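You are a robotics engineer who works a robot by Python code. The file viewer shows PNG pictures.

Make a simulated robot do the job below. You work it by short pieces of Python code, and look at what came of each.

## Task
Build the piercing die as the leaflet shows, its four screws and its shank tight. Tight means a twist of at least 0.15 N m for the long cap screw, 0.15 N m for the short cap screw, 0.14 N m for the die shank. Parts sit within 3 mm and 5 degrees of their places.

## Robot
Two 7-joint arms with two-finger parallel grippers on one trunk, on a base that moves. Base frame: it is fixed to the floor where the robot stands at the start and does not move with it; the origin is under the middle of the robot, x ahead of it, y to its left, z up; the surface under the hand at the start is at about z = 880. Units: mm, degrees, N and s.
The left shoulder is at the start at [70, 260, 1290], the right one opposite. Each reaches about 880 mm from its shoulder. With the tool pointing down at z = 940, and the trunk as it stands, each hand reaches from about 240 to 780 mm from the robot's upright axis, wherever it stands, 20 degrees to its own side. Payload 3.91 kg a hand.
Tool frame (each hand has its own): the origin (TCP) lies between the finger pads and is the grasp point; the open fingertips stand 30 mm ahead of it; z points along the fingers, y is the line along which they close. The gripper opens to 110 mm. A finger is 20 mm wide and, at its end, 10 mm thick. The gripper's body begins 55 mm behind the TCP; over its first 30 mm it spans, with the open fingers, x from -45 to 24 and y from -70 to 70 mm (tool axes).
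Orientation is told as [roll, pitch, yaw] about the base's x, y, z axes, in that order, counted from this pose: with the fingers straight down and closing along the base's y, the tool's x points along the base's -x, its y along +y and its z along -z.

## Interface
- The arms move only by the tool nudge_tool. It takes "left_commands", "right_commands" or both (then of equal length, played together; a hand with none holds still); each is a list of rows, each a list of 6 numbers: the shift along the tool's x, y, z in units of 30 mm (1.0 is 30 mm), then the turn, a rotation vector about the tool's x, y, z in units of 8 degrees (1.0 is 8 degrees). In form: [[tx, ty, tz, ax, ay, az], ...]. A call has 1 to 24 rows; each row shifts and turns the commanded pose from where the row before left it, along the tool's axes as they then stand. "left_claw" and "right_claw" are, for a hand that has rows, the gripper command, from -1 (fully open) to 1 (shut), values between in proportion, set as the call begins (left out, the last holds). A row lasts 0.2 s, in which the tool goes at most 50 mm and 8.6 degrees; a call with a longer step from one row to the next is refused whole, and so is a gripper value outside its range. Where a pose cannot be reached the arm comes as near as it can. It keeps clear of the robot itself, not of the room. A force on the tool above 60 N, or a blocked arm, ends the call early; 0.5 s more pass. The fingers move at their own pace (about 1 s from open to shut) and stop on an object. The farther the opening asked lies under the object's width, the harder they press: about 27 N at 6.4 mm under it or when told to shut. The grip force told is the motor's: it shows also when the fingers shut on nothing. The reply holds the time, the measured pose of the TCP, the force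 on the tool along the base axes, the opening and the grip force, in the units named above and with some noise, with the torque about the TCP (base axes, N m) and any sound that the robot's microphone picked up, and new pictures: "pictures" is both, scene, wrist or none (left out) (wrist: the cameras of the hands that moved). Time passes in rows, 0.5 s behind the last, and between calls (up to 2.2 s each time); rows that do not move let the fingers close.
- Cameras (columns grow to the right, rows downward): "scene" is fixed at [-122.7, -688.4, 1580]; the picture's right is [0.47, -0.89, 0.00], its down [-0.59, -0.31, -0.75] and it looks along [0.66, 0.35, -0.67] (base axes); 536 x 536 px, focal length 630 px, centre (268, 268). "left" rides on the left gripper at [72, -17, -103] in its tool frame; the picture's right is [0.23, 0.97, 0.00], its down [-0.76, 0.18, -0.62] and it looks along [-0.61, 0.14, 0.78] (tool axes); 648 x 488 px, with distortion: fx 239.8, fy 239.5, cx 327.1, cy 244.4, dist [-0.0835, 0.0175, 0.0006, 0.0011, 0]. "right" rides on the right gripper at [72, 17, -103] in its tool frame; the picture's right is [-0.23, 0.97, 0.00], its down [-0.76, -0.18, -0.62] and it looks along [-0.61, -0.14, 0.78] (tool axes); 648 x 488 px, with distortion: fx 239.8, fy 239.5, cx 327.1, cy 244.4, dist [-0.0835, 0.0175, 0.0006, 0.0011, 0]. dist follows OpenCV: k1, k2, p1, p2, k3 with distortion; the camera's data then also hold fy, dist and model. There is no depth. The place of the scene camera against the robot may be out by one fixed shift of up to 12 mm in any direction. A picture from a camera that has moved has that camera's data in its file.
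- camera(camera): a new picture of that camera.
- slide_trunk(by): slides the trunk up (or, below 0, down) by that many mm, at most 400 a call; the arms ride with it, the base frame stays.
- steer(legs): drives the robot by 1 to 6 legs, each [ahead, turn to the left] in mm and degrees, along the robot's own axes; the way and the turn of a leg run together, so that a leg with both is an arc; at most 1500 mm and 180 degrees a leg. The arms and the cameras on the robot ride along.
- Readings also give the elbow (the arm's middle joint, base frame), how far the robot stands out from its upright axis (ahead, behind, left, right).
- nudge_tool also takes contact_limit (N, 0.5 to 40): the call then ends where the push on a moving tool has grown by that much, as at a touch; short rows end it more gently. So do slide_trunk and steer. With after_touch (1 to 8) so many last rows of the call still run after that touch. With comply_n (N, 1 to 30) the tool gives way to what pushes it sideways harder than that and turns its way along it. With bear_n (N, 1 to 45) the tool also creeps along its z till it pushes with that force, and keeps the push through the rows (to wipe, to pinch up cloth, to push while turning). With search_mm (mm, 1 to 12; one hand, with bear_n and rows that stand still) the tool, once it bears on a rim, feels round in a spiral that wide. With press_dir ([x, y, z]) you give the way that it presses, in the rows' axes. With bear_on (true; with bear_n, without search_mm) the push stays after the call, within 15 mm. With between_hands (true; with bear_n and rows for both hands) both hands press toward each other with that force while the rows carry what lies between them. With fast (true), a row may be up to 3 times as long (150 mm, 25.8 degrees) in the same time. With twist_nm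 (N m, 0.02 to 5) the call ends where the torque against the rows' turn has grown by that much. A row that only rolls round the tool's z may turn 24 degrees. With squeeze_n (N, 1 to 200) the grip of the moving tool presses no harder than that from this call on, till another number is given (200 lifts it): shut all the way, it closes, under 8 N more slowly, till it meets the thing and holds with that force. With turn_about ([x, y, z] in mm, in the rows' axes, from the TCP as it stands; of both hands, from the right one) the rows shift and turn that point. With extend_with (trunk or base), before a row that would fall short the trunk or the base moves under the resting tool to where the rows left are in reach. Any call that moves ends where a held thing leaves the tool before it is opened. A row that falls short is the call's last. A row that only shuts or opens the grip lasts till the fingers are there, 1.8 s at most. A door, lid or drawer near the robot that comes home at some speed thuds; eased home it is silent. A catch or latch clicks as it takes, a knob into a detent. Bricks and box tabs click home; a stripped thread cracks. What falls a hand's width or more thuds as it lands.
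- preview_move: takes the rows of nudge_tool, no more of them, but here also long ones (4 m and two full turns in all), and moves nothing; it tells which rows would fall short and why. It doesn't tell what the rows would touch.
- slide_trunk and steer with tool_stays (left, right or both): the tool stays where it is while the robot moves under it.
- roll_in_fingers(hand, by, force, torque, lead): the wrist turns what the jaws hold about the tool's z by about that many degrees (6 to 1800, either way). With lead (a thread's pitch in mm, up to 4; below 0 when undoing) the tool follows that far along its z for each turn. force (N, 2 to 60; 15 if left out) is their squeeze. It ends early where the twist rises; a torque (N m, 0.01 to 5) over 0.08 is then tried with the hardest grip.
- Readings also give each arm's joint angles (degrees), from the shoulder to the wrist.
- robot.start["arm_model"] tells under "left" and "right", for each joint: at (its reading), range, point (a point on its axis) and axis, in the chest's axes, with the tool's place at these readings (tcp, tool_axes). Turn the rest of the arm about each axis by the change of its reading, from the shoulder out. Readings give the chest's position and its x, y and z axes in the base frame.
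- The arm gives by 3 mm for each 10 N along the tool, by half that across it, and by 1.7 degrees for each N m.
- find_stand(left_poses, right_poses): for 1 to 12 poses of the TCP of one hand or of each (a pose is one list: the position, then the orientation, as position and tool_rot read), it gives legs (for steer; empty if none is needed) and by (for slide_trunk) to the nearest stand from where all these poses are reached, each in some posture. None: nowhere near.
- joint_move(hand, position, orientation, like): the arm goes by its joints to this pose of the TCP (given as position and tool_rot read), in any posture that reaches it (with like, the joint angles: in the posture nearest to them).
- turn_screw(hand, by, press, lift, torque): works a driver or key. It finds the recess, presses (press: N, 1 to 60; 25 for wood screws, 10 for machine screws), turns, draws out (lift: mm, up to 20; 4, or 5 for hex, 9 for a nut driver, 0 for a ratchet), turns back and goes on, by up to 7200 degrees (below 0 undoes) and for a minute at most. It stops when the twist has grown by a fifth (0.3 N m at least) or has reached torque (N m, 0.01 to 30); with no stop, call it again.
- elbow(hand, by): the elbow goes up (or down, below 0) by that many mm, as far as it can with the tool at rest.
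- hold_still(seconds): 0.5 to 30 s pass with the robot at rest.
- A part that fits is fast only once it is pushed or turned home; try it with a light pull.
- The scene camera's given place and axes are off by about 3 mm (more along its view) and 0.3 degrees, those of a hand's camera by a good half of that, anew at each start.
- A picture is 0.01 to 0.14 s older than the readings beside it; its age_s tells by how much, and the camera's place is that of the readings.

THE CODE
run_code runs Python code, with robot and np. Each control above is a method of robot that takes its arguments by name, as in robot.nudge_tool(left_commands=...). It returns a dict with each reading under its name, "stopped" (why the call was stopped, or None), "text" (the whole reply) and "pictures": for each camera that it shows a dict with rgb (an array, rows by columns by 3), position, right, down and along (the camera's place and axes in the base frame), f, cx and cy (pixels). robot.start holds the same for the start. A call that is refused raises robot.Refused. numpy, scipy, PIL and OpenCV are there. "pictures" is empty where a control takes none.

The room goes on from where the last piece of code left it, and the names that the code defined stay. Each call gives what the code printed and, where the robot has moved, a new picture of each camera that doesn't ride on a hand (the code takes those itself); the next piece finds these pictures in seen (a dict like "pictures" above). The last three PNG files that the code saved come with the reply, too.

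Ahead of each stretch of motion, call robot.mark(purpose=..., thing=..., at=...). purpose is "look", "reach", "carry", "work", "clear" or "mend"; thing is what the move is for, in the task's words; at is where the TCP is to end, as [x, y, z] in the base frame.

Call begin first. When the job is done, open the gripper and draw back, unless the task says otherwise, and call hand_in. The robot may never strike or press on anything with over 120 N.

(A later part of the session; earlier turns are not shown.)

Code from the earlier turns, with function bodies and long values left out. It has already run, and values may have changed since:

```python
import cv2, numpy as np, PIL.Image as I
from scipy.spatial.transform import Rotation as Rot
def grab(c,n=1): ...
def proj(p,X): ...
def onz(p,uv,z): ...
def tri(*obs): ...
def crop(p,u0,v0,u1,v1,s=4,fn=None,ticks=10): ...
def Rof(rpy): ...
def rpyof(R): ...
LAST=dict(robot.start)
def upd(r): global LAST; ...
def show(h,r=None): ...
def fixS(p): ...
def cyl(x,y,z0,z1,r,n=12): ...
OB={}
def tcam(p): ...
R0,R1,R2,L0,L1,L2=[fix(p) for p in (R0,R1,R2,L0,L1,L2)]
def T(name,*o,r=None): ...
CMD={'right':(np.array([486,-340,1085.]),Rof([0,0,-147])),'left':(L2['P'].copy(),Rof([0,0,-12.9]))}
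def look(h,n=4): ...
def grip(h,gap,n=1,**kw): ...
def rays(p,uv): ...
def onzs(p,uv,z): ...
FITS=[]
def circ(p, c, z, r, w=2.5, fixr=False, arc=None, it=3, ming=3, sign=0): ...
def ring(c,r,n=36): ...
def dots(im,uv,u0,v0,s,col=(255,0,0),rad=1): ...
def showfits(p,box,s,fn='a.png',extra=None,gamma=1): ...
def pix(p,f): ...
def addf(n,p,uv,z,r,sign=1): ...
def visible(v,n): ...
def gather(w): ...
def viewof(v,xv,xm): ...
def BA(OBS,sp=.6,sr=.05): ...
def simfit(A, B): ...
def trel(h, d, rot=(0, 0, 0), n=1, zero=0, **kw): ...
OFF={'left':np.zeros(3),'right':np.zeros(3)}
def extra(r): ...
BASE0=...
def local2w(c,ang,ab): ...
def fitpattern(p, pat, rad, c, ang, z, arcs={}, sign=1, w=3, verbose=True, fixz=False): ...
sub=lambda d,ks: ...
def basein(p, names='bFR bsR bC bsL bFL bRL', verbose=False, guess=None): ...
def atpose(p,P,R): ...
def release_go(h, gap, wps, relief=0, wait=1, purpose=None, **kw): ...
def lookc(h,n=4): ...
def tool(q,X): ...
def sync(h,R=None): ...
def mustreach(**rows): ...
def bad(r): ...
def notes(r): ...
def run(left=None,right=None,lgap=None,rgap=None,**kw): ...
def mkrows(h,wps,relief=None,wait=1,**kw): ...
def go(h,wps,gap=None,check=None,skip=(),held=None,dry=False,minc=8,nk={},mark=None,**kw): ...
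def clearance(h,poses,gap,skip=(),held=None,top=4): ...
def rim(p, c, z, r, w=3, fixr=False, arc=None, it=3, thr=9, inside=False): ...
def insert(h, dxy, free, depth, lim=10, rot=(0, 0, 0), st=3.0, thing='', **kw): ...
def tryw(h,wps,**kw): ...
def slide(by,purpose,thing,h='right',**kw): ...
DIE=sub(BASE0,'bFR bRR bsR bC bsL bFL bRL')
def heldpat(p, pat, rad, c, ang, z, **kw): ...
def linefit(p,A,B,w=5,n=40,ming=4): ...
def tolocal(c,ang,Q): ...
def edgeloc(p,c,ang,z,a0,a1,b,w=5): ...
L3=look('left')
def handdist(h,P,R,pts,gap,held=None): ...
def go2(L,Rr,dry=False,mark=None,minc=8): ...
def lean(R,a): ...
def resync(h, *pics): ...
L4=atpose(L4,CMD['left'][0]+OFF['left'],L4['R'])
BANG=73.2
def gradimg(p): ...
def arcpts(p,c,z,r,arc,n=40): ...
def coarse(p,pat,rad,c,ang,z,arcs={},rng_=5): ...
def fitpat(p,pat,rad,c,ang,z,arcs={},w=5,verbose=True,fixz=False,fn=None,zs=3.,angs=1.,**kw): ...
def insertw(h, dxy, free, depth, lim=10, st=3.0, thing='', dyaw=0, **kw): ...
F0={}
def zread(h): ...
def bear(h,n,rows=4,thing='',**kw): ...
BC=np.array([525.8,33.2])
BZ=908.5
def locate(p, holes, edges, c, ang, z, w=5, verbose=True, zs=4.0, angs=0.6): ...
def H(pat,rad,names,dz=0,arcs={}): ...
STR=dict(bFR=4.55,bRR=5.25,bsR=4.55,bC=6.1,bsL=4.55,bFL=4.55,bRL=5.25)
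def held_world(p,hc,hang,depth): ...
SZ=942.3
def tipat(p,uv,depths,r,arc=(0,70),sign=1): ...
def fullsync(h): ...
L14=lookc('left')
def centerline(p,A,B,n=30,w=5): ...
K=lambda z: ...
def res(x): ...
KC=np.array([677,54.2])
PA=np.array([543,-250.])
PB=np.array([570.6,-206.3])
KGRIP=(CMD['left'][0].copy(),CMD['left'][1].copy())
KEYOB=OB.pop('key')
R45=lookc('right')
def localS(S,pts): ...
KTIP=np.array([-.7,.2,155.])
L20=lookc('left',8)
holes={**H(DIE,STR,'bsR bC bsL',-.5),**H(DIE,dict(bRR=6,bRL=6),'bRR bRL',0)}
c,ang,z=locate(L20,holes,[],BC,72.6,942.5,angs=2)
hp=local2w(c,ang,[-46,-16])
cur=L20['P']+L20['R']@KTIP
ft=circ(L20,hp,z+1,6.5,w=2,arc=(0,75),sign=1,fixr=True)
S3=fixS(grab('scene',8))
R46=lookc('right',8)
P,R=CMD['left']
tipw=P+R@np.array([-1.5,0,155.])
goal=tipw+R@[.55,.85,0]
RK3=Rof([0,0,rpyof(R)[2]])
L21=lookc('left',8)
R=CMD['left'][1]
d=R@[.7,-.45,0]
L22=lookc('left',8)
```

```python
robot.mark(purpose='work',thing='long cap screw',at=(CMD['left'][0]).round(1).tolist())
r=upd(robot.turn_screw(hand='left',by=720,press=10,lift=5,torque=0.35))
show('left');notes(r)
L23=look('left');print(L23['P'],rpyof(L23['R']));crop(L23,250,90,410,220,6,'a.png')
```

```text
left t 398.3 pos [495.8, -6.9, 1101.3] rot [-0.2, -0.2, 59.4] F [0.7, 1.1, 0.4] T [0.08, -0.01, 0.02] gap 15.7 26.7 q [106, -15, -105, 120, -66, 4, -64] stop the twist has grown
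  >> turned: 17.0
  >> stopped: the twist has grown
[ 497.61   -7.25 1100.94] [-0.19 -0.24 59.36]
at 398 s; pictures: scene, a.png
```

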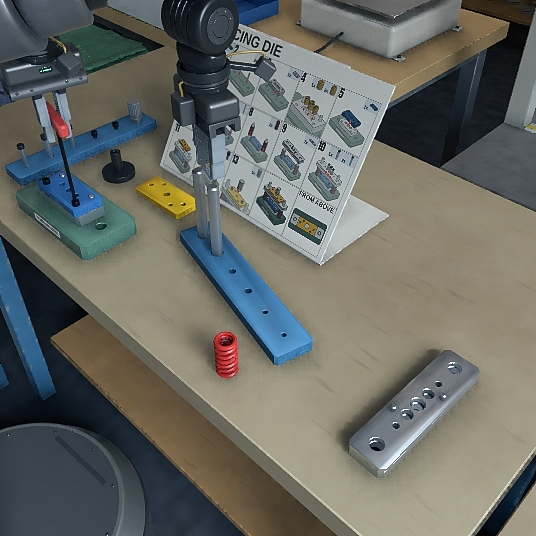

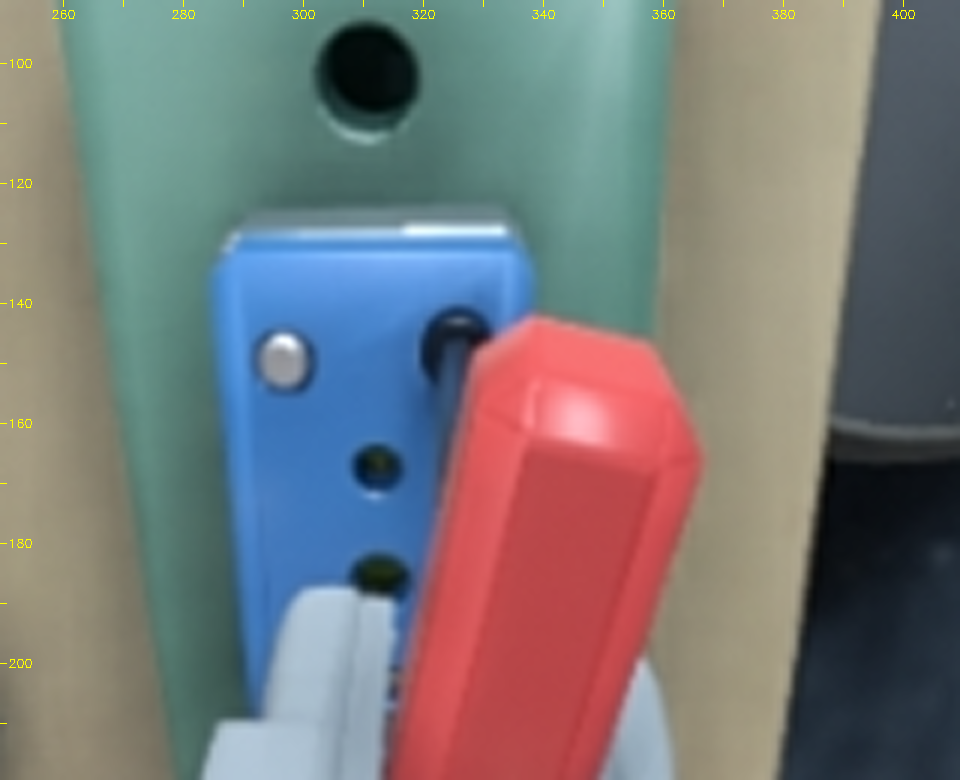

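```python
FITS.clear()
pt=circ(R46,PA,1029,7.2,w=4);ph=circ(R46,PA,897,10,w=3,arc=(0,100),sign=1);ptb=circ(R46,PB,1029,7.2,w=4);phb=circ(R46,PB,897,10,w=3,arc=(0,100),sign=1)
po=circ(R46,pt,1027.3,9,w=1.5,arc=(180,90));pob=circ(R46,ptb,1027.3,9,w=1.5,arc=(180,90))
print(pt,po,ph,ptb,pob,phb,sep='\n');print(np.linalg.norm(pt[:2]-ptb[:2]),np.linalg.norm(ph[:2]-phb[:2]),tool(R46,pt),tool(R46,ph))
showfits(R46,(240,115,350,215),9,'b.png')
fullsync('left');P0=CMD['left'][0];RK=KGRIP[1];KTIP=np.array([-1.5,0,155.])
Lm=dict(wps=[P0+[0,0,28],(np.r_[KC,948]-RK@KTIP,RK)],turn=162.8,rotspan=(.1,1),rad=12,step=25,held=[-5,5,-5,5,0,155],skip=['scr1','stack'])
P,R=CMD['right'];d=(tool(R46,pt)+tool(R46,ph))/2
Rm=dict(wps=[(P+R@[d[0],d[1]+.3,70],R)],step=20,skip=['pilA'],delay=15)
go2(Lm,Rm,mark=('carry','hex key','left'))
L24=lookc('left');crop(L24,285,100,365,180,12,'a.png')
```

```text
[ 542.64 -249.17 1029.      7.05    0.25   59.  ]
[ 542.96 -250.59 1027.3     8.96    0.07   50.  ]
[ 542.05 -250.53  897.     10.91    0.12   50.  ]
[ 570.15 -205.48 1029.      6.56    0.16   60.  ]
[ 570.63 -206.86 1027.3     8.99    0.06   50.  ]
[ 569.64 -206.45  897.     10.8     0.11   50.  ]
51.62701523923679 51.999612356174126 [-0.87 -0.61 61.  ] [ -0.92   0.65 193.  ]
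left 23 clearance [(16.0, 'stand', 'held', 23), (65.1, 'scr2', 'held', 7), (93.9, 'leaflet', 'held', 23), (96.8, 'rackL', 'held', 23)]
right 20 clearance [(11.0, 'pilB', 'fing', 3), (93.0, 'rackR', 'tip', 5), (133.1, 'leaflet', 'cam', 5), (180.0, 'spring1', 'wrist', 5)]
left t 403.4 pos [677.5, 56.4, 1102.0] rot [0.0, 0.1, -138.0] F [-0.1, 0.2, -1.0] T [-0.01, 0.01, -0.02] gap 15.7 26.9 q [103, 6, -110, 106, -69, 8, 63] stop None
right t 403.4 pos [543.3, -249.7, 1020.8] rot [0.1, 0.1, 148.1] F [-0.4, -0.3, 0.3] T [-0.01, 0.0, -0.02] gap 33.9 0.1 q [96, 40, -121, 126, -65, -12, 11] stop None
 cam-pose [ 678.5    57.11 1101.8 ] [   0.09    0.18 -138.01] | reading-cmd [-0.61  1.19 -1.  ] [ 0.07 -0.07 -0.2 ] | cam-cmd [ 0.39  1.9  -1.2 ] [ 0.05 -0.19 -0.2 ]
at 403 s; pictures: scene, b.png, a.png
```

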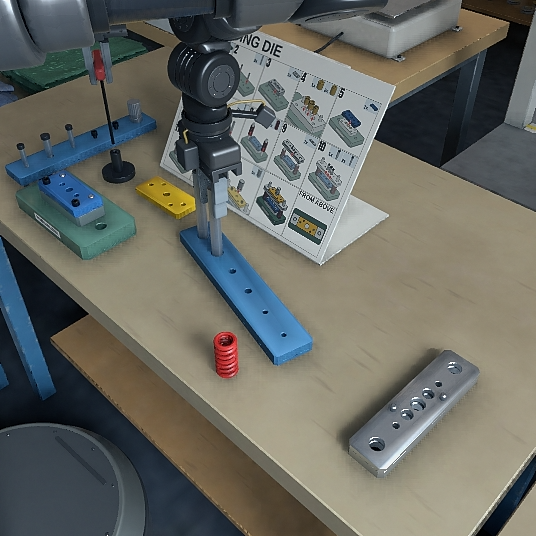

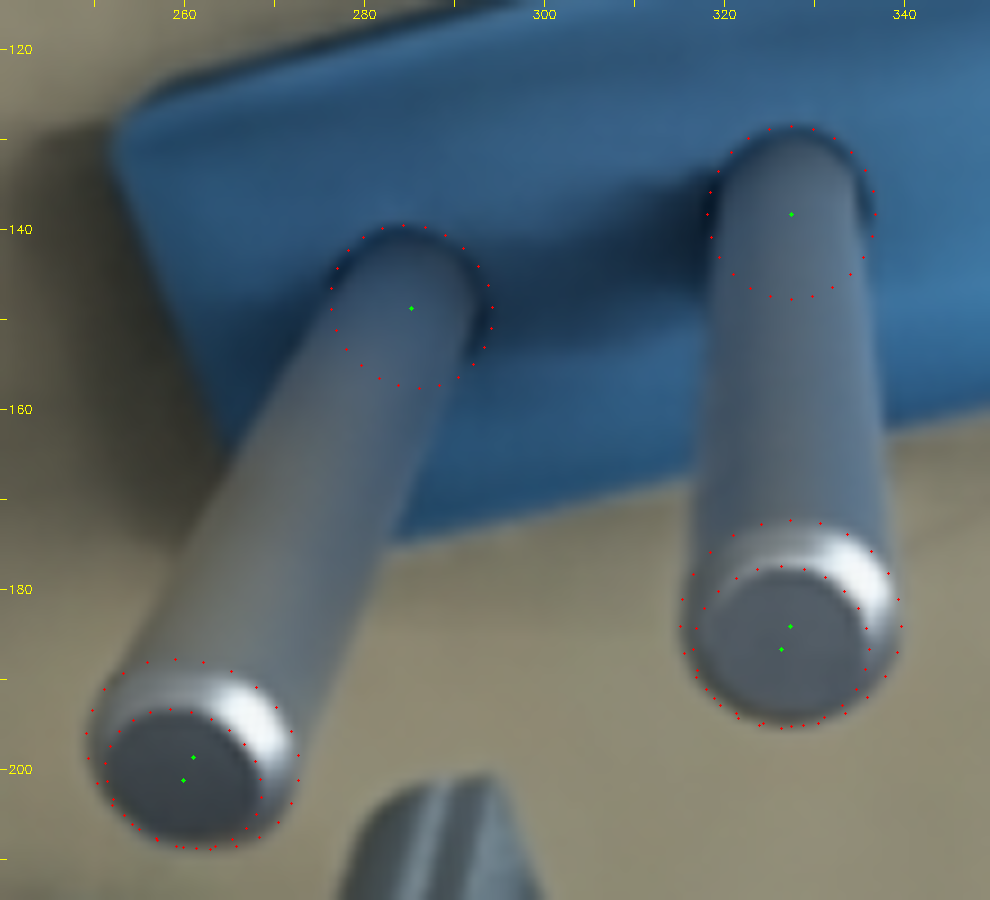

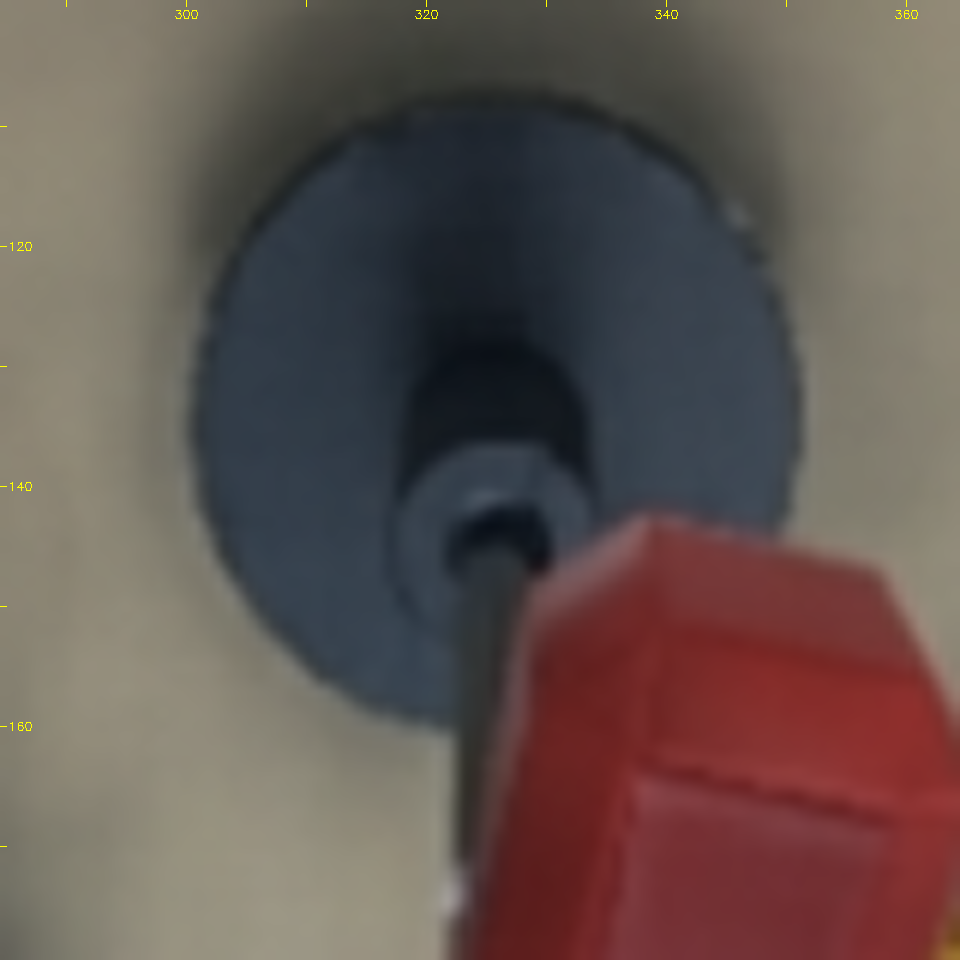

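```python
OFF['left']=np.array([0,0,-1.]);L24=atpose(L24,CMD['left'][0]+OFF['left'],L24['R'])
FITS.clear()
disc=circ(L24,KC,888,32.5,w=5,arc=(-60,90),sign=1);disc2=circ(L24,KC,888,32.5,w=5,arc=(60,90),sign=1);print(disc,disc2,tool(L24,disc),tool(L24,disc2))
for z in (925,929,933): print(z,tool(L24,onz(L24,(325.8,145.0),z)))
print(tri((L24,(325.8,145)),(R45,(113,238.3))),tri((L24,(325.8,145)),(L14,(416.3,205))))
print(onz(tcam(L24),(326,148),155))
```

```text
[676.58  53.29 888.    32.46   0.12  42.  ] [677.03  52.44 888.    32.82   0.13  50.  ] [ -2.94   0.24 213.99] [ -3.18   1.17 213.99]
925 [ -4.7    0.93 176.99]
929 [ -3.6    0.68 172.99]
933 [ -2.5    0.43 168.99]
(array([676.42,  52.79, 930.29]), [0.08, 0.08]) (array([676.62,  52.58, 928.71]), [0.41, 0.41])
[ -1.64   0.47 155.  ]
at 403 s; pictures: none, as the robot has not moved
```

```python
d=CMD['left'][1]@[-1.75,.15,0]
r=insertw('left',d[:2],12,46,lim=6,thing='hex key')
L25=lookc('left');crop(L25,250,90,410,220,6,'a.png')
R47=lookc('right');crop(R47,270,110,390,290,5,'b.png')
```

```text
left t 407.9 pos [678.0, 53.9, 1045.8] rot [0.0, 0.0, -137.5] F [0.3, 0.6, 0.2] T [0.02, 0.09, 0.01] gap 15.7 26.2 q [97, 5, -114, 102, -66, 2, 62] stop stopped in row 17 (left hand): the force on the tool changed by as much as was asked; the commanded pose now lies on the row's line, as far along as the tool got
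  >> stopped in row 17 (left hand): the force on the tool changed by as much as was asked; the commanded pose now lies on the row's line, as far along as the tool got
went down 55.9 of 58
 cam-pose [ 679.16   54.82 1046.11] [  -0.11    0.05 -137.47] | reading-cmd [ 1.08 -0.02 -1.25] [0.  0.  0.3] | cam-cmd [ 2.24  0.9  -0.94] [0.11 0.04 0.33]
 cam-pose [ 542.04 -248.56 1019.58] [  0.05   0.09 148.  ] | reading-cmd [ 1.03 -0.1   0.7 ] [-0.14 -0.03  0.1 ] | cam-cmd [-0.03  1.24 -0.42] [-0.09 -0.04  0.  ]
at 408 s; pictures: scene, a.png, b.png
```

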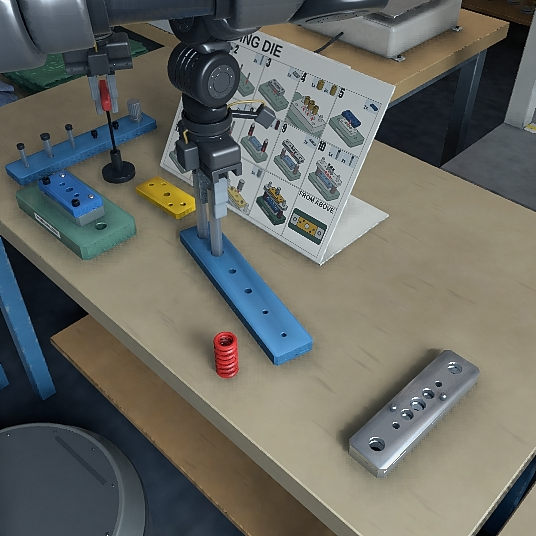

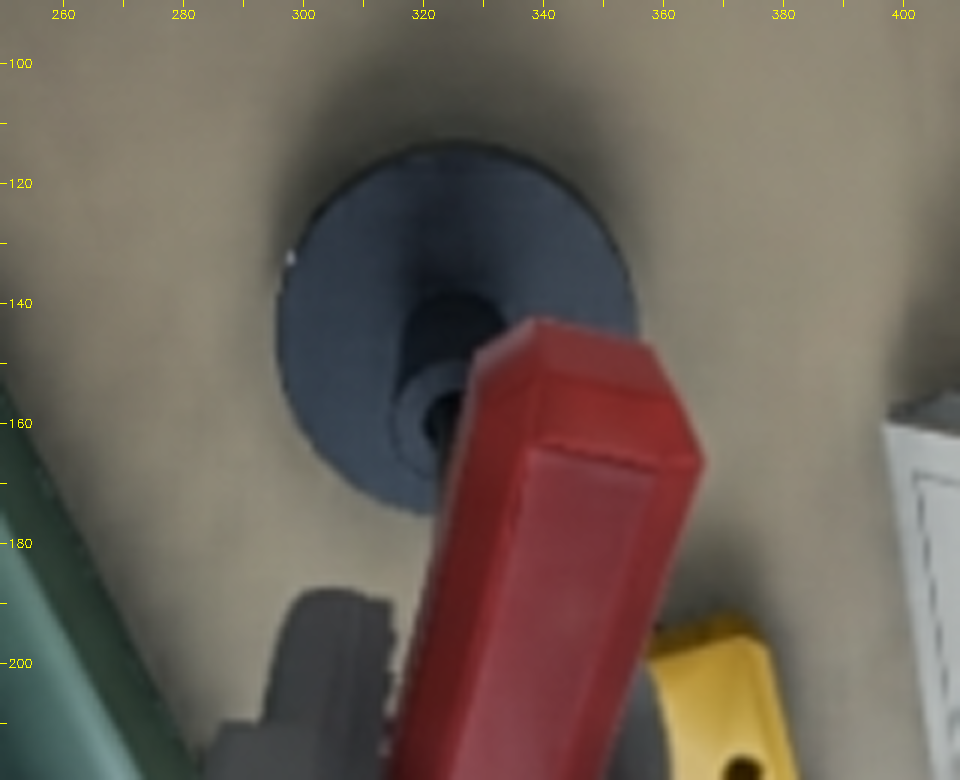

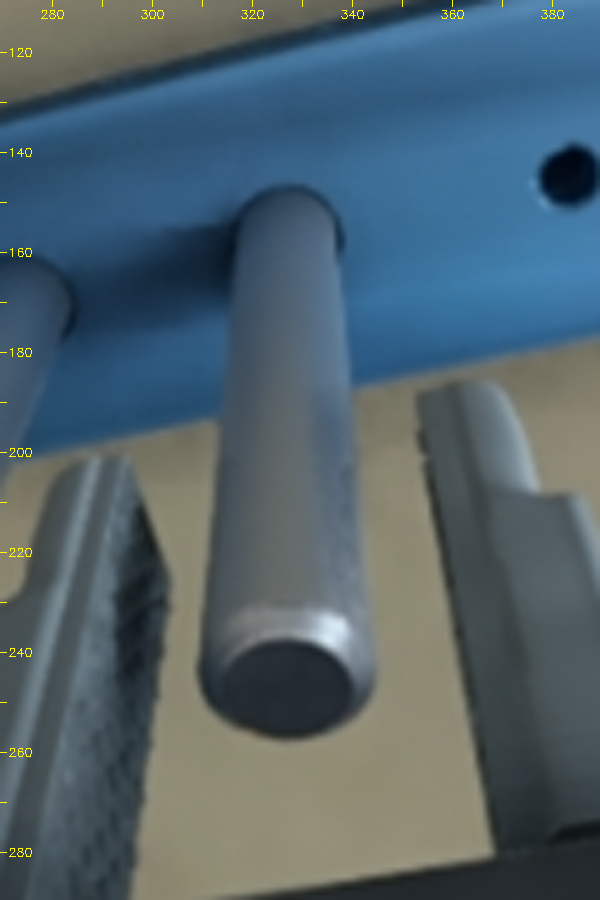

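```python
robot.mark(purpose='reach',thing='guide pillar',at=CMD['right'][0].round(1).tolist())
r=run(left=[[0.]*6],right=[[0.]*6],lgap=46,rgap=0)
R48=lookc('right');crop(R48,270,110,390,290,5,'b.png')
OB['key']=KEYOB;del OB['stand'];del OB['pilA']
sp=T('spring2',(L1,(312,204)),(L3,(314.5,179.5)),(L4,(311.5,16)))
SP2=sp[:2].copy();OB['spring2']=cyl(*SP2,878,947,17)
RS2=lean(Rof([0,0,-106.8]),-10)
GS2=np.r_[SP2,930]-RS2[:,2]*30
clearance('left',[(GS2-RS2[:,2]*140,RS2),(GS2-RS2[:,2]*70,RS2),(GS2,RS2)],46,skip=['spring2'])
hPL=local2w(BC,BANG,[84,0]);hPR=local2w(BC,BANG,[-84,0])
P0=CMD['left'][0];P1=CMD['right'][0];RP=CMD['right'][1]
Lm=dict(wps=[P0+[0,0,70],(GS2-RS2[:,2]*100+[0,0,100],RS2)],skip=['key'],rotspan=(.25,1),rad=40,step=32)
Rm=dict(wps=[P1+[0,0,60],[505,-200,1105],[515,-40,1112],[hPL[0]-3,hPL[1]-12,1110],(np.r_[hPL,BZ+30+139],RP)],held=[-9,9,-9,9,-9,140],rad=30,step=36,delay=2,skip=['rackR'])
go2(Lm,Rm,dry=True)
```

```text
left t 408.6 pos [676.2, 55.4, 1047.0] rot [0.0, 0.0, -137.5] F [-0.1, 0.0, 0.2] T [0.03, 0.0, 0.01] gap 46.6 0.1 q [97, 5, -114, 102, -66, 2, 62] stop None
right t 408.6 pos [543.3, -250.0, 1020.5] rot [0.1, 0.1, 148.1] F [-0.2, 0.1, -0.5] T [0.03, -0.01, -0.02] gap 17.2 27.1 q [96, 40, -121, 126, -65, -12, 11] stop None
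  >> left_mean force: [-0.2, 0.1, 0.24]
  >> right_mean force: [-0.21, -0.04, -0.17]
 cam-pose [ 542.19 -248.73 1019.47] [  0.03   0.1  148.01] | reading-cmd [ 1.23 -0.2   0.5 ] [-0.14 -0.03  0.1 ] | cam-cmd [ 0.11  1.07 -0.53] [-0.08 -0.07  0.01]
spring2 [874.45  22.8  937.02] [0.62, 0.84, 0.23]
clearance [(32.5, 'leaflet', 'joint', 2), (58.4, 'rackL', 'tip', 2), (69.2, 'shank', 'fing', 2), (106.1, 'key', 'body', 1)]
left 10 clearance [(60.8, 'leaflet', 'tip', 7), (106.6, 'stack', 'tip', 0), (112.7, 'pun3', 'tip', 0), (123.0, 'pun2', 'tip', 0)]
right 16 clearance [(8.0, 'stack', 'held', 13), (14.9, 'scr2', 'held', 12), (19.4, 'pilB', 'fing', 0), (20.8, 'scr1', 'held', 9)]
ok
at 409 s; pictures: scene, b.png
```

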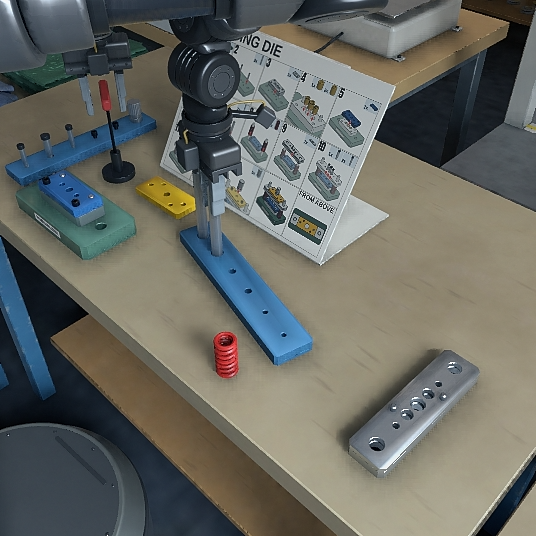

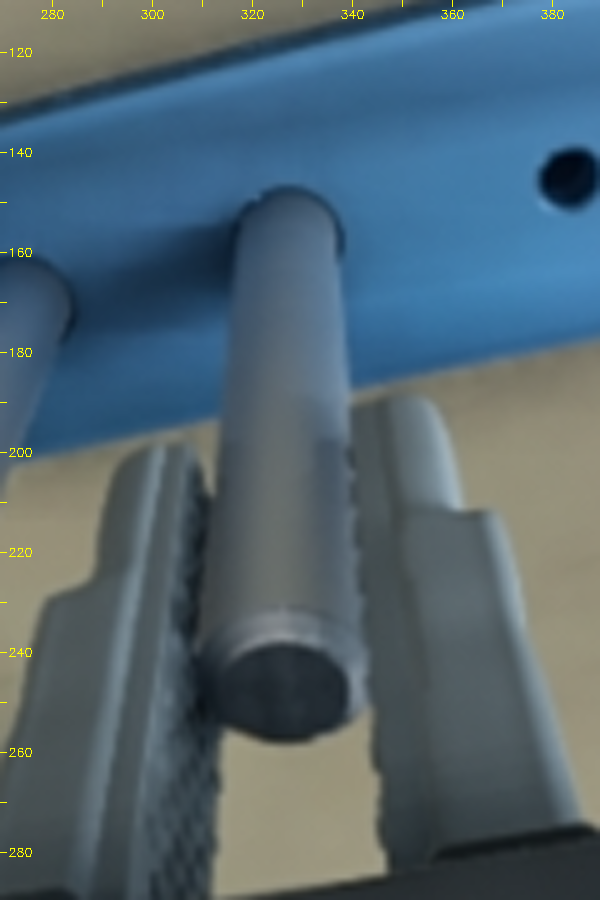

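```python
FITS.clear()
pt=circ(R48,onz(R48,(327,248),1029),1029,7,w=2,arc=(0,110),sign=1);ph=circ(R48,onz(R48,(327.3,157),897),897,10.8,w=3,arc=(0,100),sign=1);print(tool(R48,pt),pt[3],tool(R48,ph))
GS2=np.r_[SP2,922]-RS2[:,2]*30
Lm=dict(wps=[P0+[0,0,70],(GS2-RS2[:,2]*110+[0,0,100],RS2)],skip=['key'],rotspan=(.25,1),rad=40,step=32)
Rm=dict(wps=[P1+[0,0,60],[505,-200,1105],[515,-40,1112],[hPL[0],hPL[1]+2,1112],(np.r_[hPL,BZ+30+139],RP)],held=[-9,9,-9,9,-9,140],rad=25,step=36,delay=2,skip=['rackR'])
go2(Lm,Rm,mark=('carry','guide pillar','right'))
R49=lookc('right');L26=lookc('left')
crop(R49,250,60,480,220,5,'a.png');crop(L26,200,40,460,260,4,'b.png')
```

```text
[-1.26 -0.55 -9.  ] 6.417507724935101 [ -1.32  -0.15 123.  ]
left 10 clearance [(62.2, 'leaflet', 'tip', 7), (106.6, 'stack', 'tip', 0), (112.7, 'pun3', 'tip', 0), (123.0, 'pun2', 'tip', 0)]
right 17 clearance [(11.0, 'stack', 'held', 15), (19.4, 'pilB', 'fing', 0), (19.7, 'scr2', 'held', 12), (21.3, 'scr1', 'held', 9)]
left t 412.5 pos [881.5, 48.6, 1160.6] rot [0.4, -10.2, -106.9] F [0.1, 0.1, 0.3] T [-0.02, 0.02, -0.05] gap 46.6 0.2 q [103, 2, -117, 51, -69, 33, 49] stop None
right t 412.5 pos [550.4, 114.4, 1075.5] rot [0.1, 0.0, 148.1] F [-0.4, -0.2, -3.2] T [0.01, 0.01, 0.02] gap 17.2 27.1 q [102, -18, -108, 109, -66, 4, 55] stop None
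 cam-pose [ 549.65  112.   1075.5 ] [  0.03  -0.01 148.08] | reading-cmd [ 0.32  0.79 -2.  ] [-0.08  0.05  0.1 ] | cam-cmd [-0.43 -1.62 -2.  ] [-0.02  0.02  0.08]
 cam-pose [ 881.87   48.79 1160.01] [   0.47  -10.25 -106.81] | reading-cmd [0.02 2.52 0.73] [-0.31 -0.32 -0.03] | cam-cmd [0.39 2.72 0.14] [-0.37 -0.37  0.07]
at 413 s; pictures: scene, a.png, b.png
```

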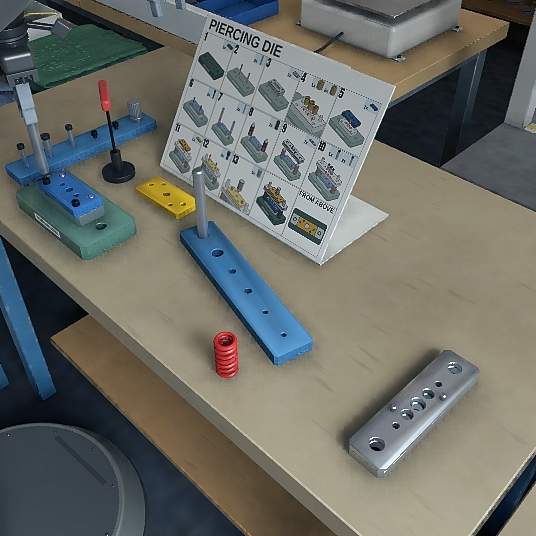

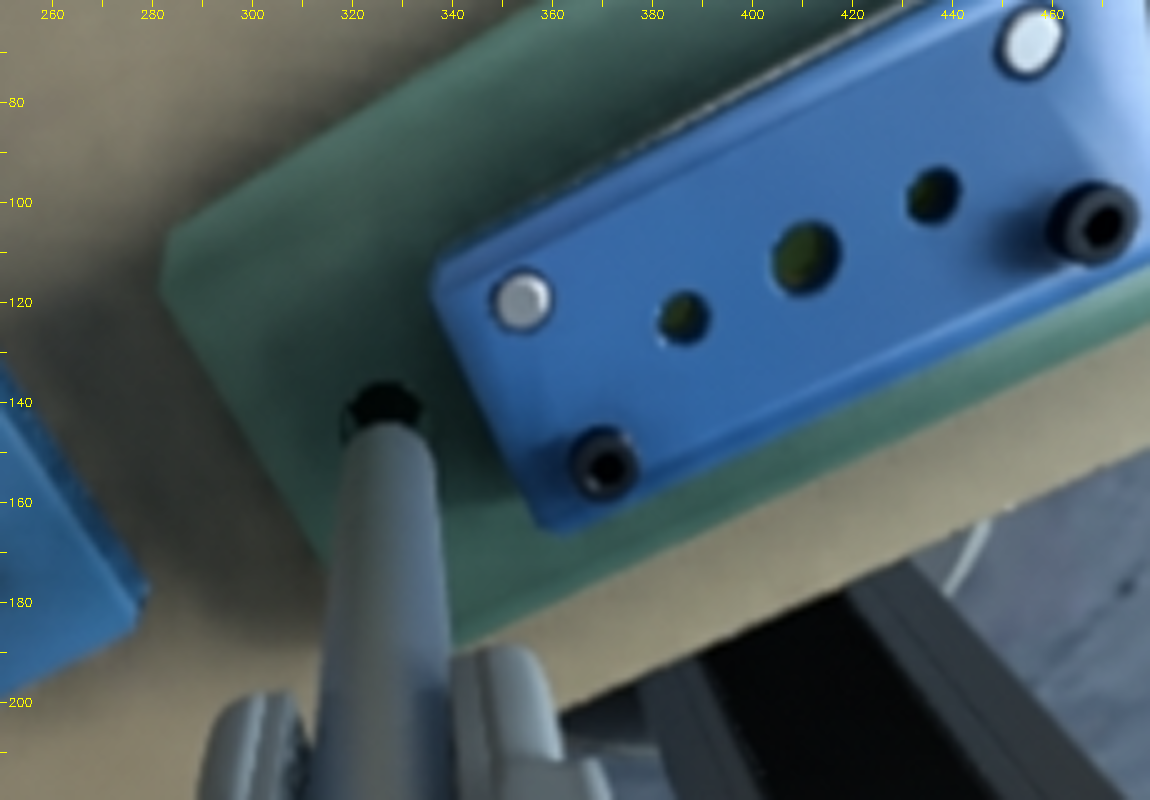

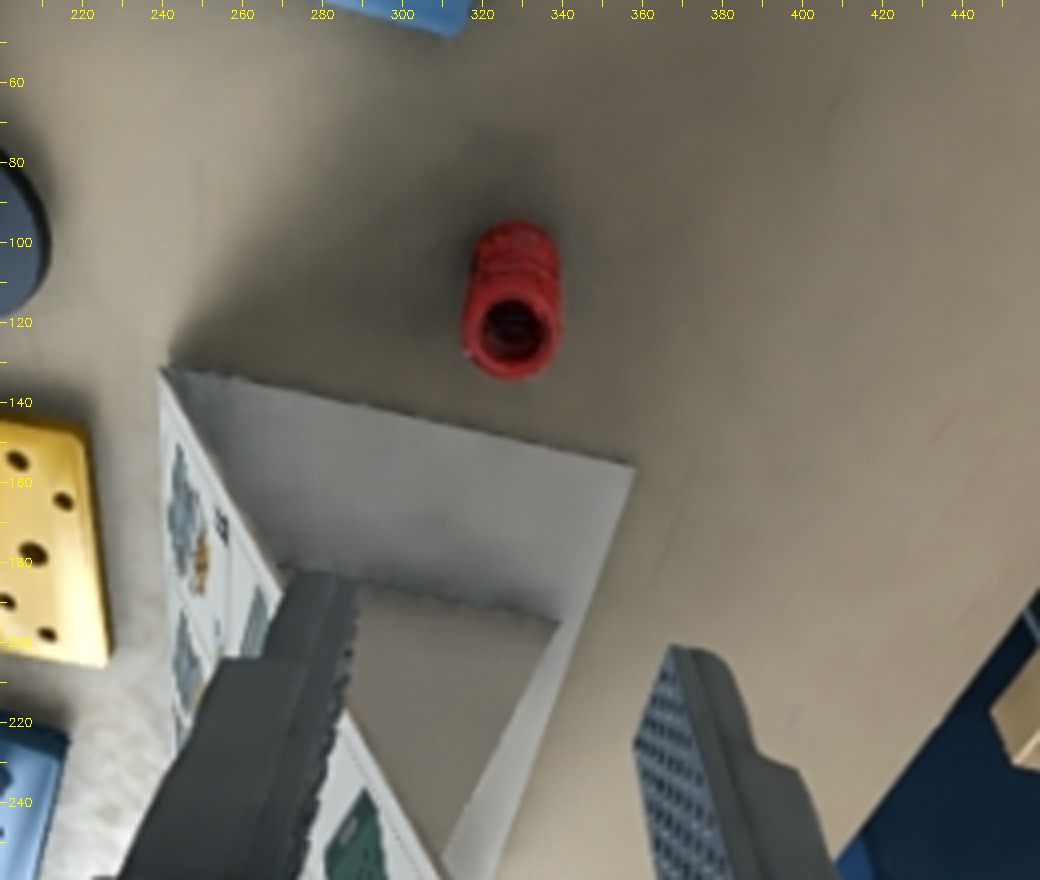

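```python
import inspect
p=R49
print(p['P'],CMD['right'][0],OFF,F0, LAST['right_wrist_force'])
im=crop(p,240,70,420,230,5); I.fromarray(im).save('a.png')
I.fromarray(p['rgb']).save('b.png')
print(hPL,hPR)
print(proj(p,np.r_[hPL[:2],BZ]))
```

```text
[ 550.08  113.61 1077.5 ] [ 550.08  113.61 1077.5 ] {'left': array([ 0.,  0., -1.]), 'right': array([0., 0., 0.])} {'right': 0, 'left': 0} [-0.4, -0.2, -3.2]
[550.08 113.61] [501.52 -47.21]
[326.53 143.38]
at 413 s; pictures: a.png, b.png
```

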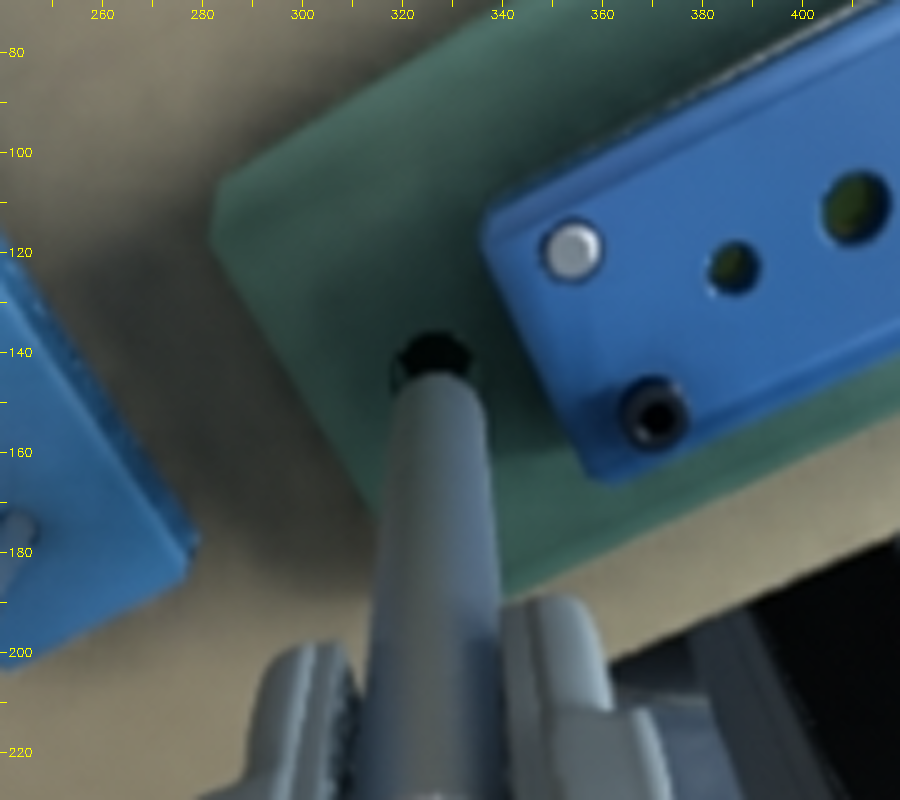

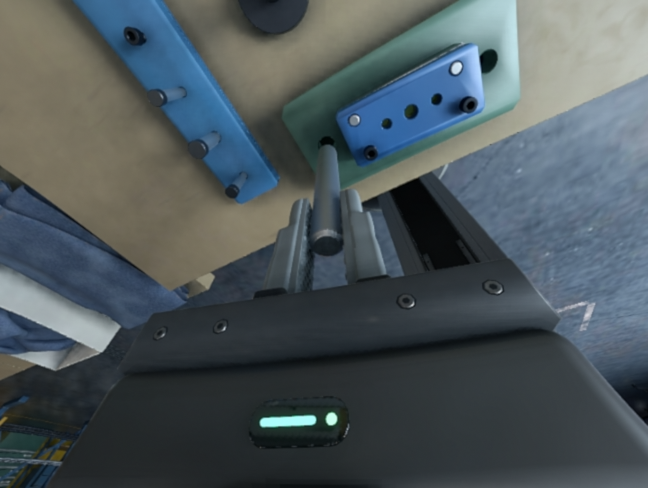

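```python
p=R49; FITS.clear()
for z in (BZ-1.5,BZ,BZ+1):
    f=circ(p,hPL,z,9.3,w=2.5,arc=(0,85),sign=1); print('hole free',f)
    f=circ(p,hPL,z,9.5,w=2.5,arc=(0,85),sign=1,fixr=True); print('hole fix',f)
for z in (BZ-1.5,BZ):
    f=circ(p,hPR,z,9.5,w=3,arc=(0,100),sign=1); print('holeR',f)
hs=H(BASE0,STR,'bsR bC bsL bRL bRR',dz=SZ-BZ)
locate(p,hs,[],BC,BANG,BZ)
t=tipat(p,(326.7,152),[135,137,139],8.5,arc=(0,70),sign=-1)
t=tipat(p,(326.7,152),[135,137,139],9,arc=(0,70),sign=-1)
showfits(p,(300,120,360,180),14,'a.png',gamma=.6)
```

```text
hole free [549.65 113.83 907.     8.     0.13  50.  ]
hole fix [548.88 115.46 907.     9.5    0.31  50.  ]
hole free [550.12 113.44 908.5    7.76   0.11  50.  ]
hole fix [549.27 115.24 908.5    9.5    0.22  50.  ]
hole free [550.46 113.18 909.5    7.59   0.11  50.  ]
hole fix [549.44 115.07 909.5    9.5    0.23  50.  ]
holeR [498.87 -49.18 907.     9.52   0.09  42.  ]
holeR [501.16 -49.25 908.5    7.71   0.27  45.  ]
located [524.58  33.69] 72.36 910.78 | bsR [ 0.02 -0.  ] r4.6 bC [0.04 0.05] r6.2 bsL [-0.05  0.11] r4.6 bRL [ 0.05 -0.06] r6.0 bRR [-0.06 -0.07] r6.0 | edges []
tip [array([  0.12,   0.32, 135.  ]), array([ -0.41,   0.19, 137.  ]), array([ -0.94,   0.05, 139.  ])]
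tip [array([ -0.44,   0.14, 135.  ]), array([ -0.98,   0.04, 137.  ]), array([ -1.51,  -0.08, 139.  ])]
at 413 s; pictures: a.png
```

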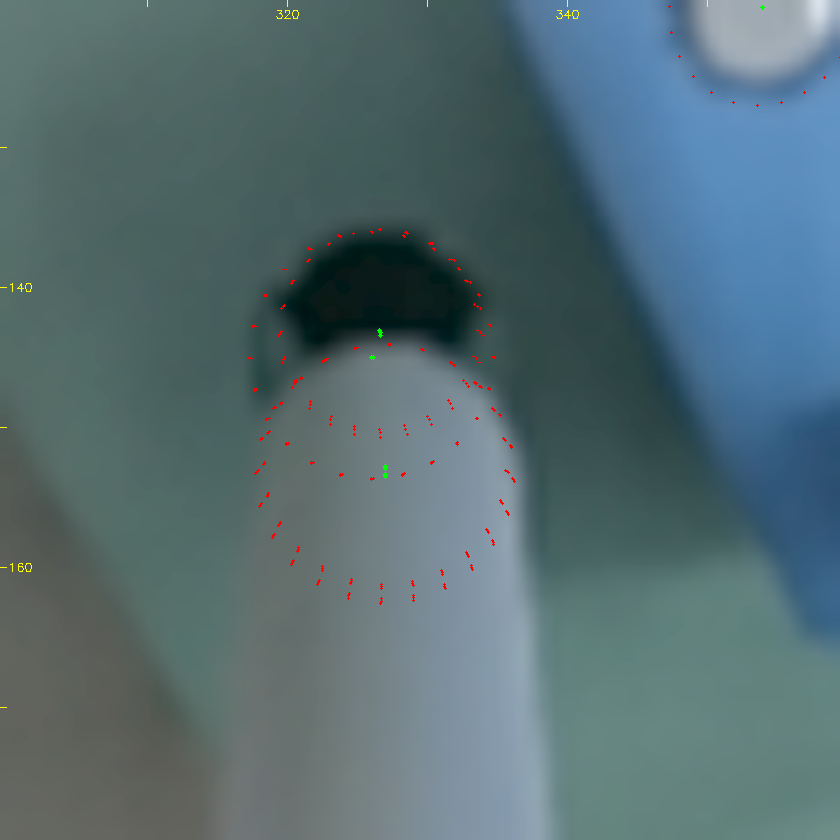

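```python
FITS.clear()
z=910.7
f1=circ(p,(549.3,114.3),z,9.5,w=1.5,arc=(0,100),sign=1); print('hole free',f1)
f2=circ(p,(549.3,114.3),z,9.5,w=1.5,arc=(0,100),sign=1,fixr=True); print('hole fix',f2)
f3=circ(p,(500.3,-46.7),z,9.5,w=2.5,arc=(0,100),sign=1); print('holeR',f3)
f4=rim(p,(500.3,-46.7),z,9.5); print('holeR',f4)
a=crop(p,305,125,350,170,12); a=((a/255.)**.5*255).astype(np.uint8)
dots(a,proj(p,ring(np.r_[f2[:3]],9.5,24)),305,125,12)
b=crop(p,465,38,510,83,12); b=((b/255.)**.5*255).astype(np.uint8)
dots(b,proj(p,ring(np.r_[f3[:3]],f3[3],24)),465,38,12)
I.fromarray(np.hstack([a,b])).save('a.png')
```

```text
hole free [549.49 114.87 910.7    9.52   0.16  45.  ]
hole fix [549.55 114.85 910.7    9.5    0.16  45.  ]
holeR [500.3  -47.64 910.7    9.38   0.11  42.  ]
holeR [500.37 -47.39 910.7    9.34   0.14  60.  ]
at 413 s; pictures: a.png
```

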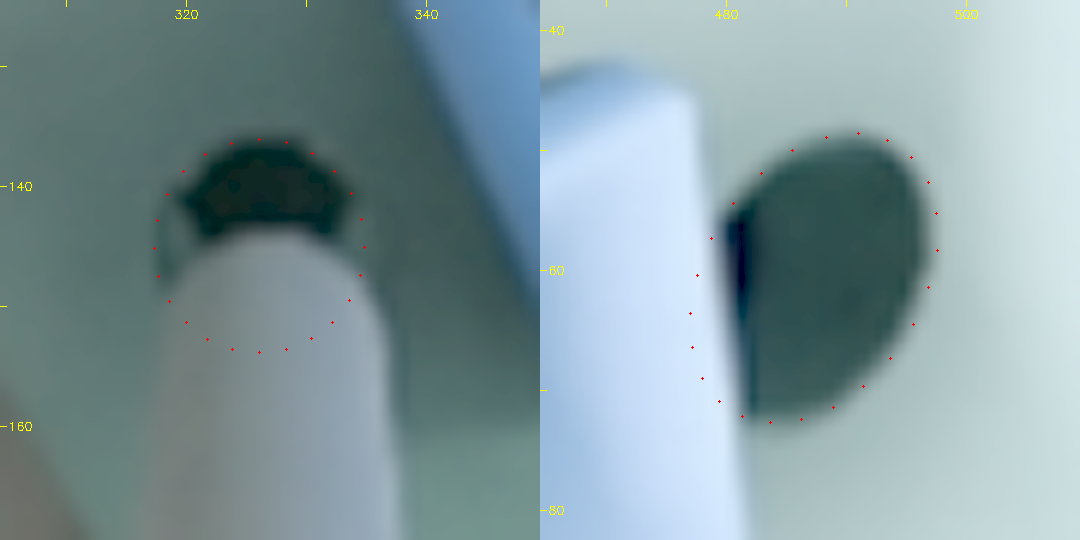

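```python
tipw=p['P']+p['R']@np.array([-1.1,-.05,138.5]); print(tipw, Rot.from_matrix(p['R']@CMD['right'][1].T).as_rotvec(degrees=True), rpyof(CMD['right'][1]))
d=np.array([549.35,114.55])-tipw[:2]; print(d)
F0['right']=-3
r=insertw('right',d,22,36,lim=10,st=3.0,thing='guide pillar (left)')
print(r['text'][-600:])
```

```text
[549.08 114.11 939.  ] [-0.05  0.04  0.09] [  0.   0. 148.]
[0.27 0.44]
right t 416.3 pos [550.2, 114.7, 1020.8] rot [0.2, 0.1, 148.1] F [-0.5, -0.5, 2.6] T [-0.07, 0.06, 0.0] gap 17.2 27.0 q [93, -19, -112, 104, -67, -2, 51] stop None
went down 55.2 of 58
114.7, 1020.8]
right_tool_rot: [0.2, 0.1, 148.1]
right_wrist_force: [-0.5, -0.5, 2.6]
right_wrist_torque: [-0.07, 0.06, 0.0]
right_finger_gap: 17.2
right_finger_force: 27.0
right_joint angles: [93.3, -18.6, -112.1, 104.4, -67.0, -2.4, 50.9]
right_elbow: [598.6, -92.3, 1382.9]
right joints allow a turn about the tool's z of: [120.0, -220.0]
trunk travel left (down, up): [-882.0, 58.0]
robot x, y, heading: [212.2, 112.3, -12.8]
stands out: [721.0, 284.0, 330.0, 332.0]
chest position: [214.1, 108.8, 1372.7]
chest axes: [[0.9748, -0.2232, 0.0003], [0.2232, 0.9748, -0.0001], [-0.0003, 0.0002, 1.0]]
at 416 s; pictures: scene
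```

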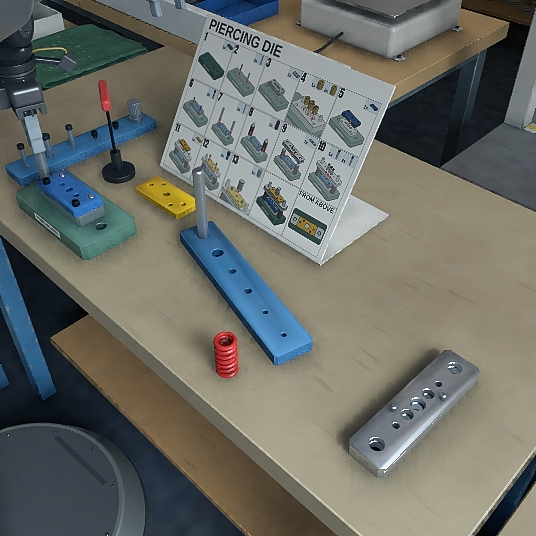

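```python
r=bear('right',15,rows=4,thing='guide pillar (left)')
R50=lookc('right')
im=crop(R50,240,100,420,280,4); I.fromarray(im).save('a.png')
print(CMD['right'][0])
```

```text
right t 417.3 pos [550.1, 114.8, 1020.8] rot [0.2, 0.2, 148.1] F [-2.3, -0.7, 12.3] T [-0.1, 0.04, 0.0] gap 17.2 27.3 q [93, -19, -112, 104, -67, -2, 51] stop None
  >> left_mean force: [0.07, -0.02, 0.03]
  >> right_mean force: [-1.06, -0.69, 9.54]
sank -0.0
 cam-pose [ 548.98  112.94 1019.86] [  0.13   0.16 148.02] | reading-cmd [-0.25  0.74  4.2 ] [-0.28 -0.06  0.1 ] | cam-cmd [-1.38 -1.12  3.26] [-0.2  -0.07  0.02]
[ 550.35  114.06 1016.6 ]
at 417 s; pictures: scene, a.png
```

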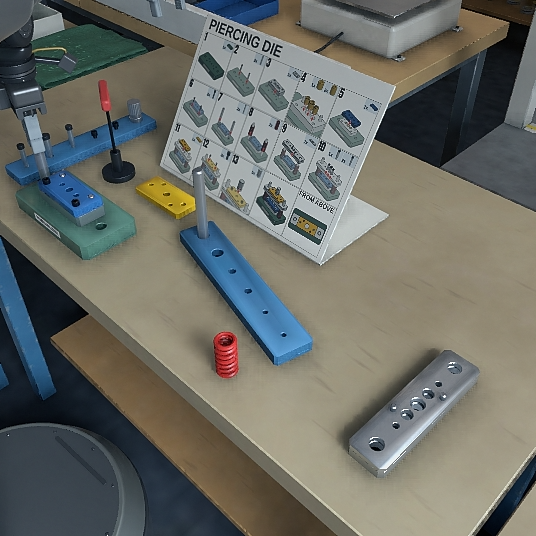

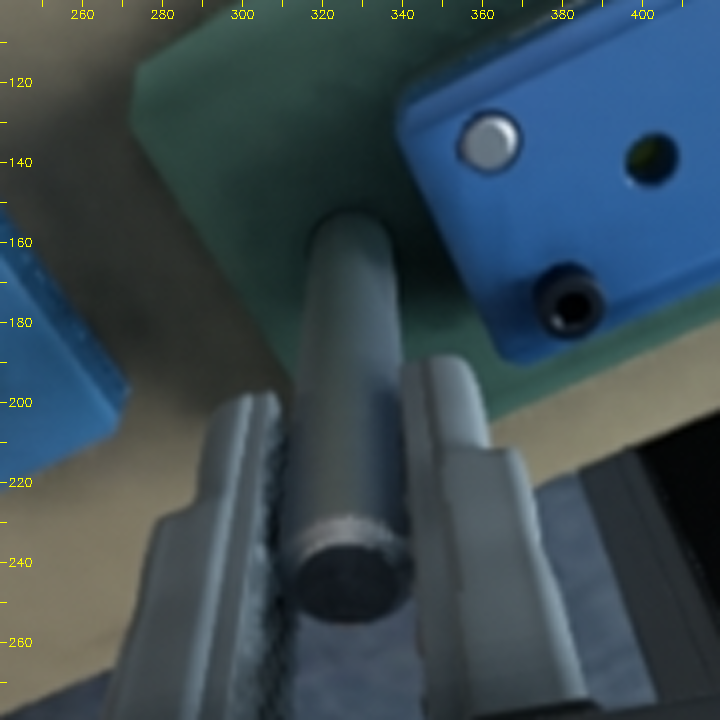

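```python
OB['pilA']=cyl(550.1,114.3,908,1030,9.5)
R148=Rof([0,0,148])
P=CMD['right'][0]
wps=[(P[0],P[1],1075),(553,80,1085),(570.6,-170,1085),(np.array([PB[0],PB[1],1070.]),R148)]
go('right',wps,gap=40,skip=('pilA','pilB'),relief=4,wait=2,dry=True)
r=go('right',wps,gap=40,skip=('pilA','pilB'),relief=4,wait=2,mark=('reach','guide pillar (second)'))
R51=lookc('right')
I.fromarray(crop(R51,240,100,420,280,4)).save('a.png')
```

```text
clearance [(38.9, 'scr2', 'tip', 0), (46.6, 'stack', 'tip', 0), (57.0, 'key', 'tip', 4), (80.5, 'pun1', 'tip', 0)]
14 rows ok
clearance [(38.9, 'scr2', 'tip', 0), (46.6, 'stack', 'tip', 0), (57.0, 'key', 'tip', 4), (80.5, 'pun1', 'tip', 0)]
right t 420.6 pos [569.8, -207.0, 1070.2] rot [0.2, 0.1, 148.1] F [-0.1, -1.0, 0.3] T [-0.04, 0.03, -0.02] gap 39.4 0.1 q [102, 33, -117, 126, -68, -4, 20] stop None
 cam-pose [ 569.42 -207.96 1068.83] [  0.09   0.19 148.06] | reading-cmd [-0.8 -0.7  0.2] [-0.22  0.02  0.1 ] | cam-cmd [-1.18 -1.66 -1.17] [-0.17 -0.12  0.06]
at 421 s; pictures: scene, a.png
```

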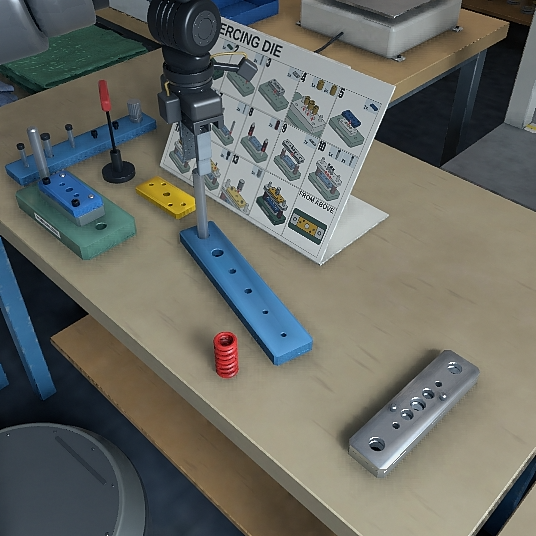

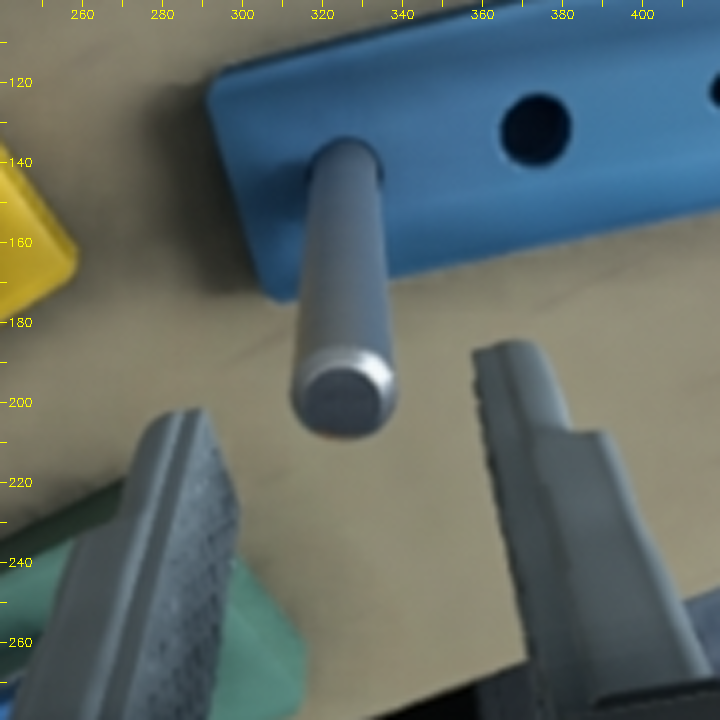

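```python
p=R51; FITS.clear()
for z in (1027,1029,1031):
    print(circ(p,onz(p,(325.5,199.5),z),z,7,w=2.5), circ(p,onz(p,(325.5,197),z-2),z-2,9,w=2,arc=(180,75),fixr=True))
print(circ(p,onz(p,(325.7,143),897),897,10.3,w=2,arc=(0,100)))
showfits(p,(295,125,355,215),9,'a.png')
```

```text
[ 569.39 -203.53 1027.      6.76    0.24   59.  ] [ 569.94 -204.43 1025.      9.      0.08   50.  ]
[ 570.16 -204.26 1029.      6.69    0.26   59.  ] [ 570.78 -205.28 1027.      9.      0.07   50.  ]
[ 570.93 -205.   1031.      6.59    0.23   59.  ] [ 571.62 -206.15 1029.      9.      0.07   50.  ]
[ 570.65 -206.43  897.      9.72    0.08   49.  ]
at 421 s; pictures: a.png
```

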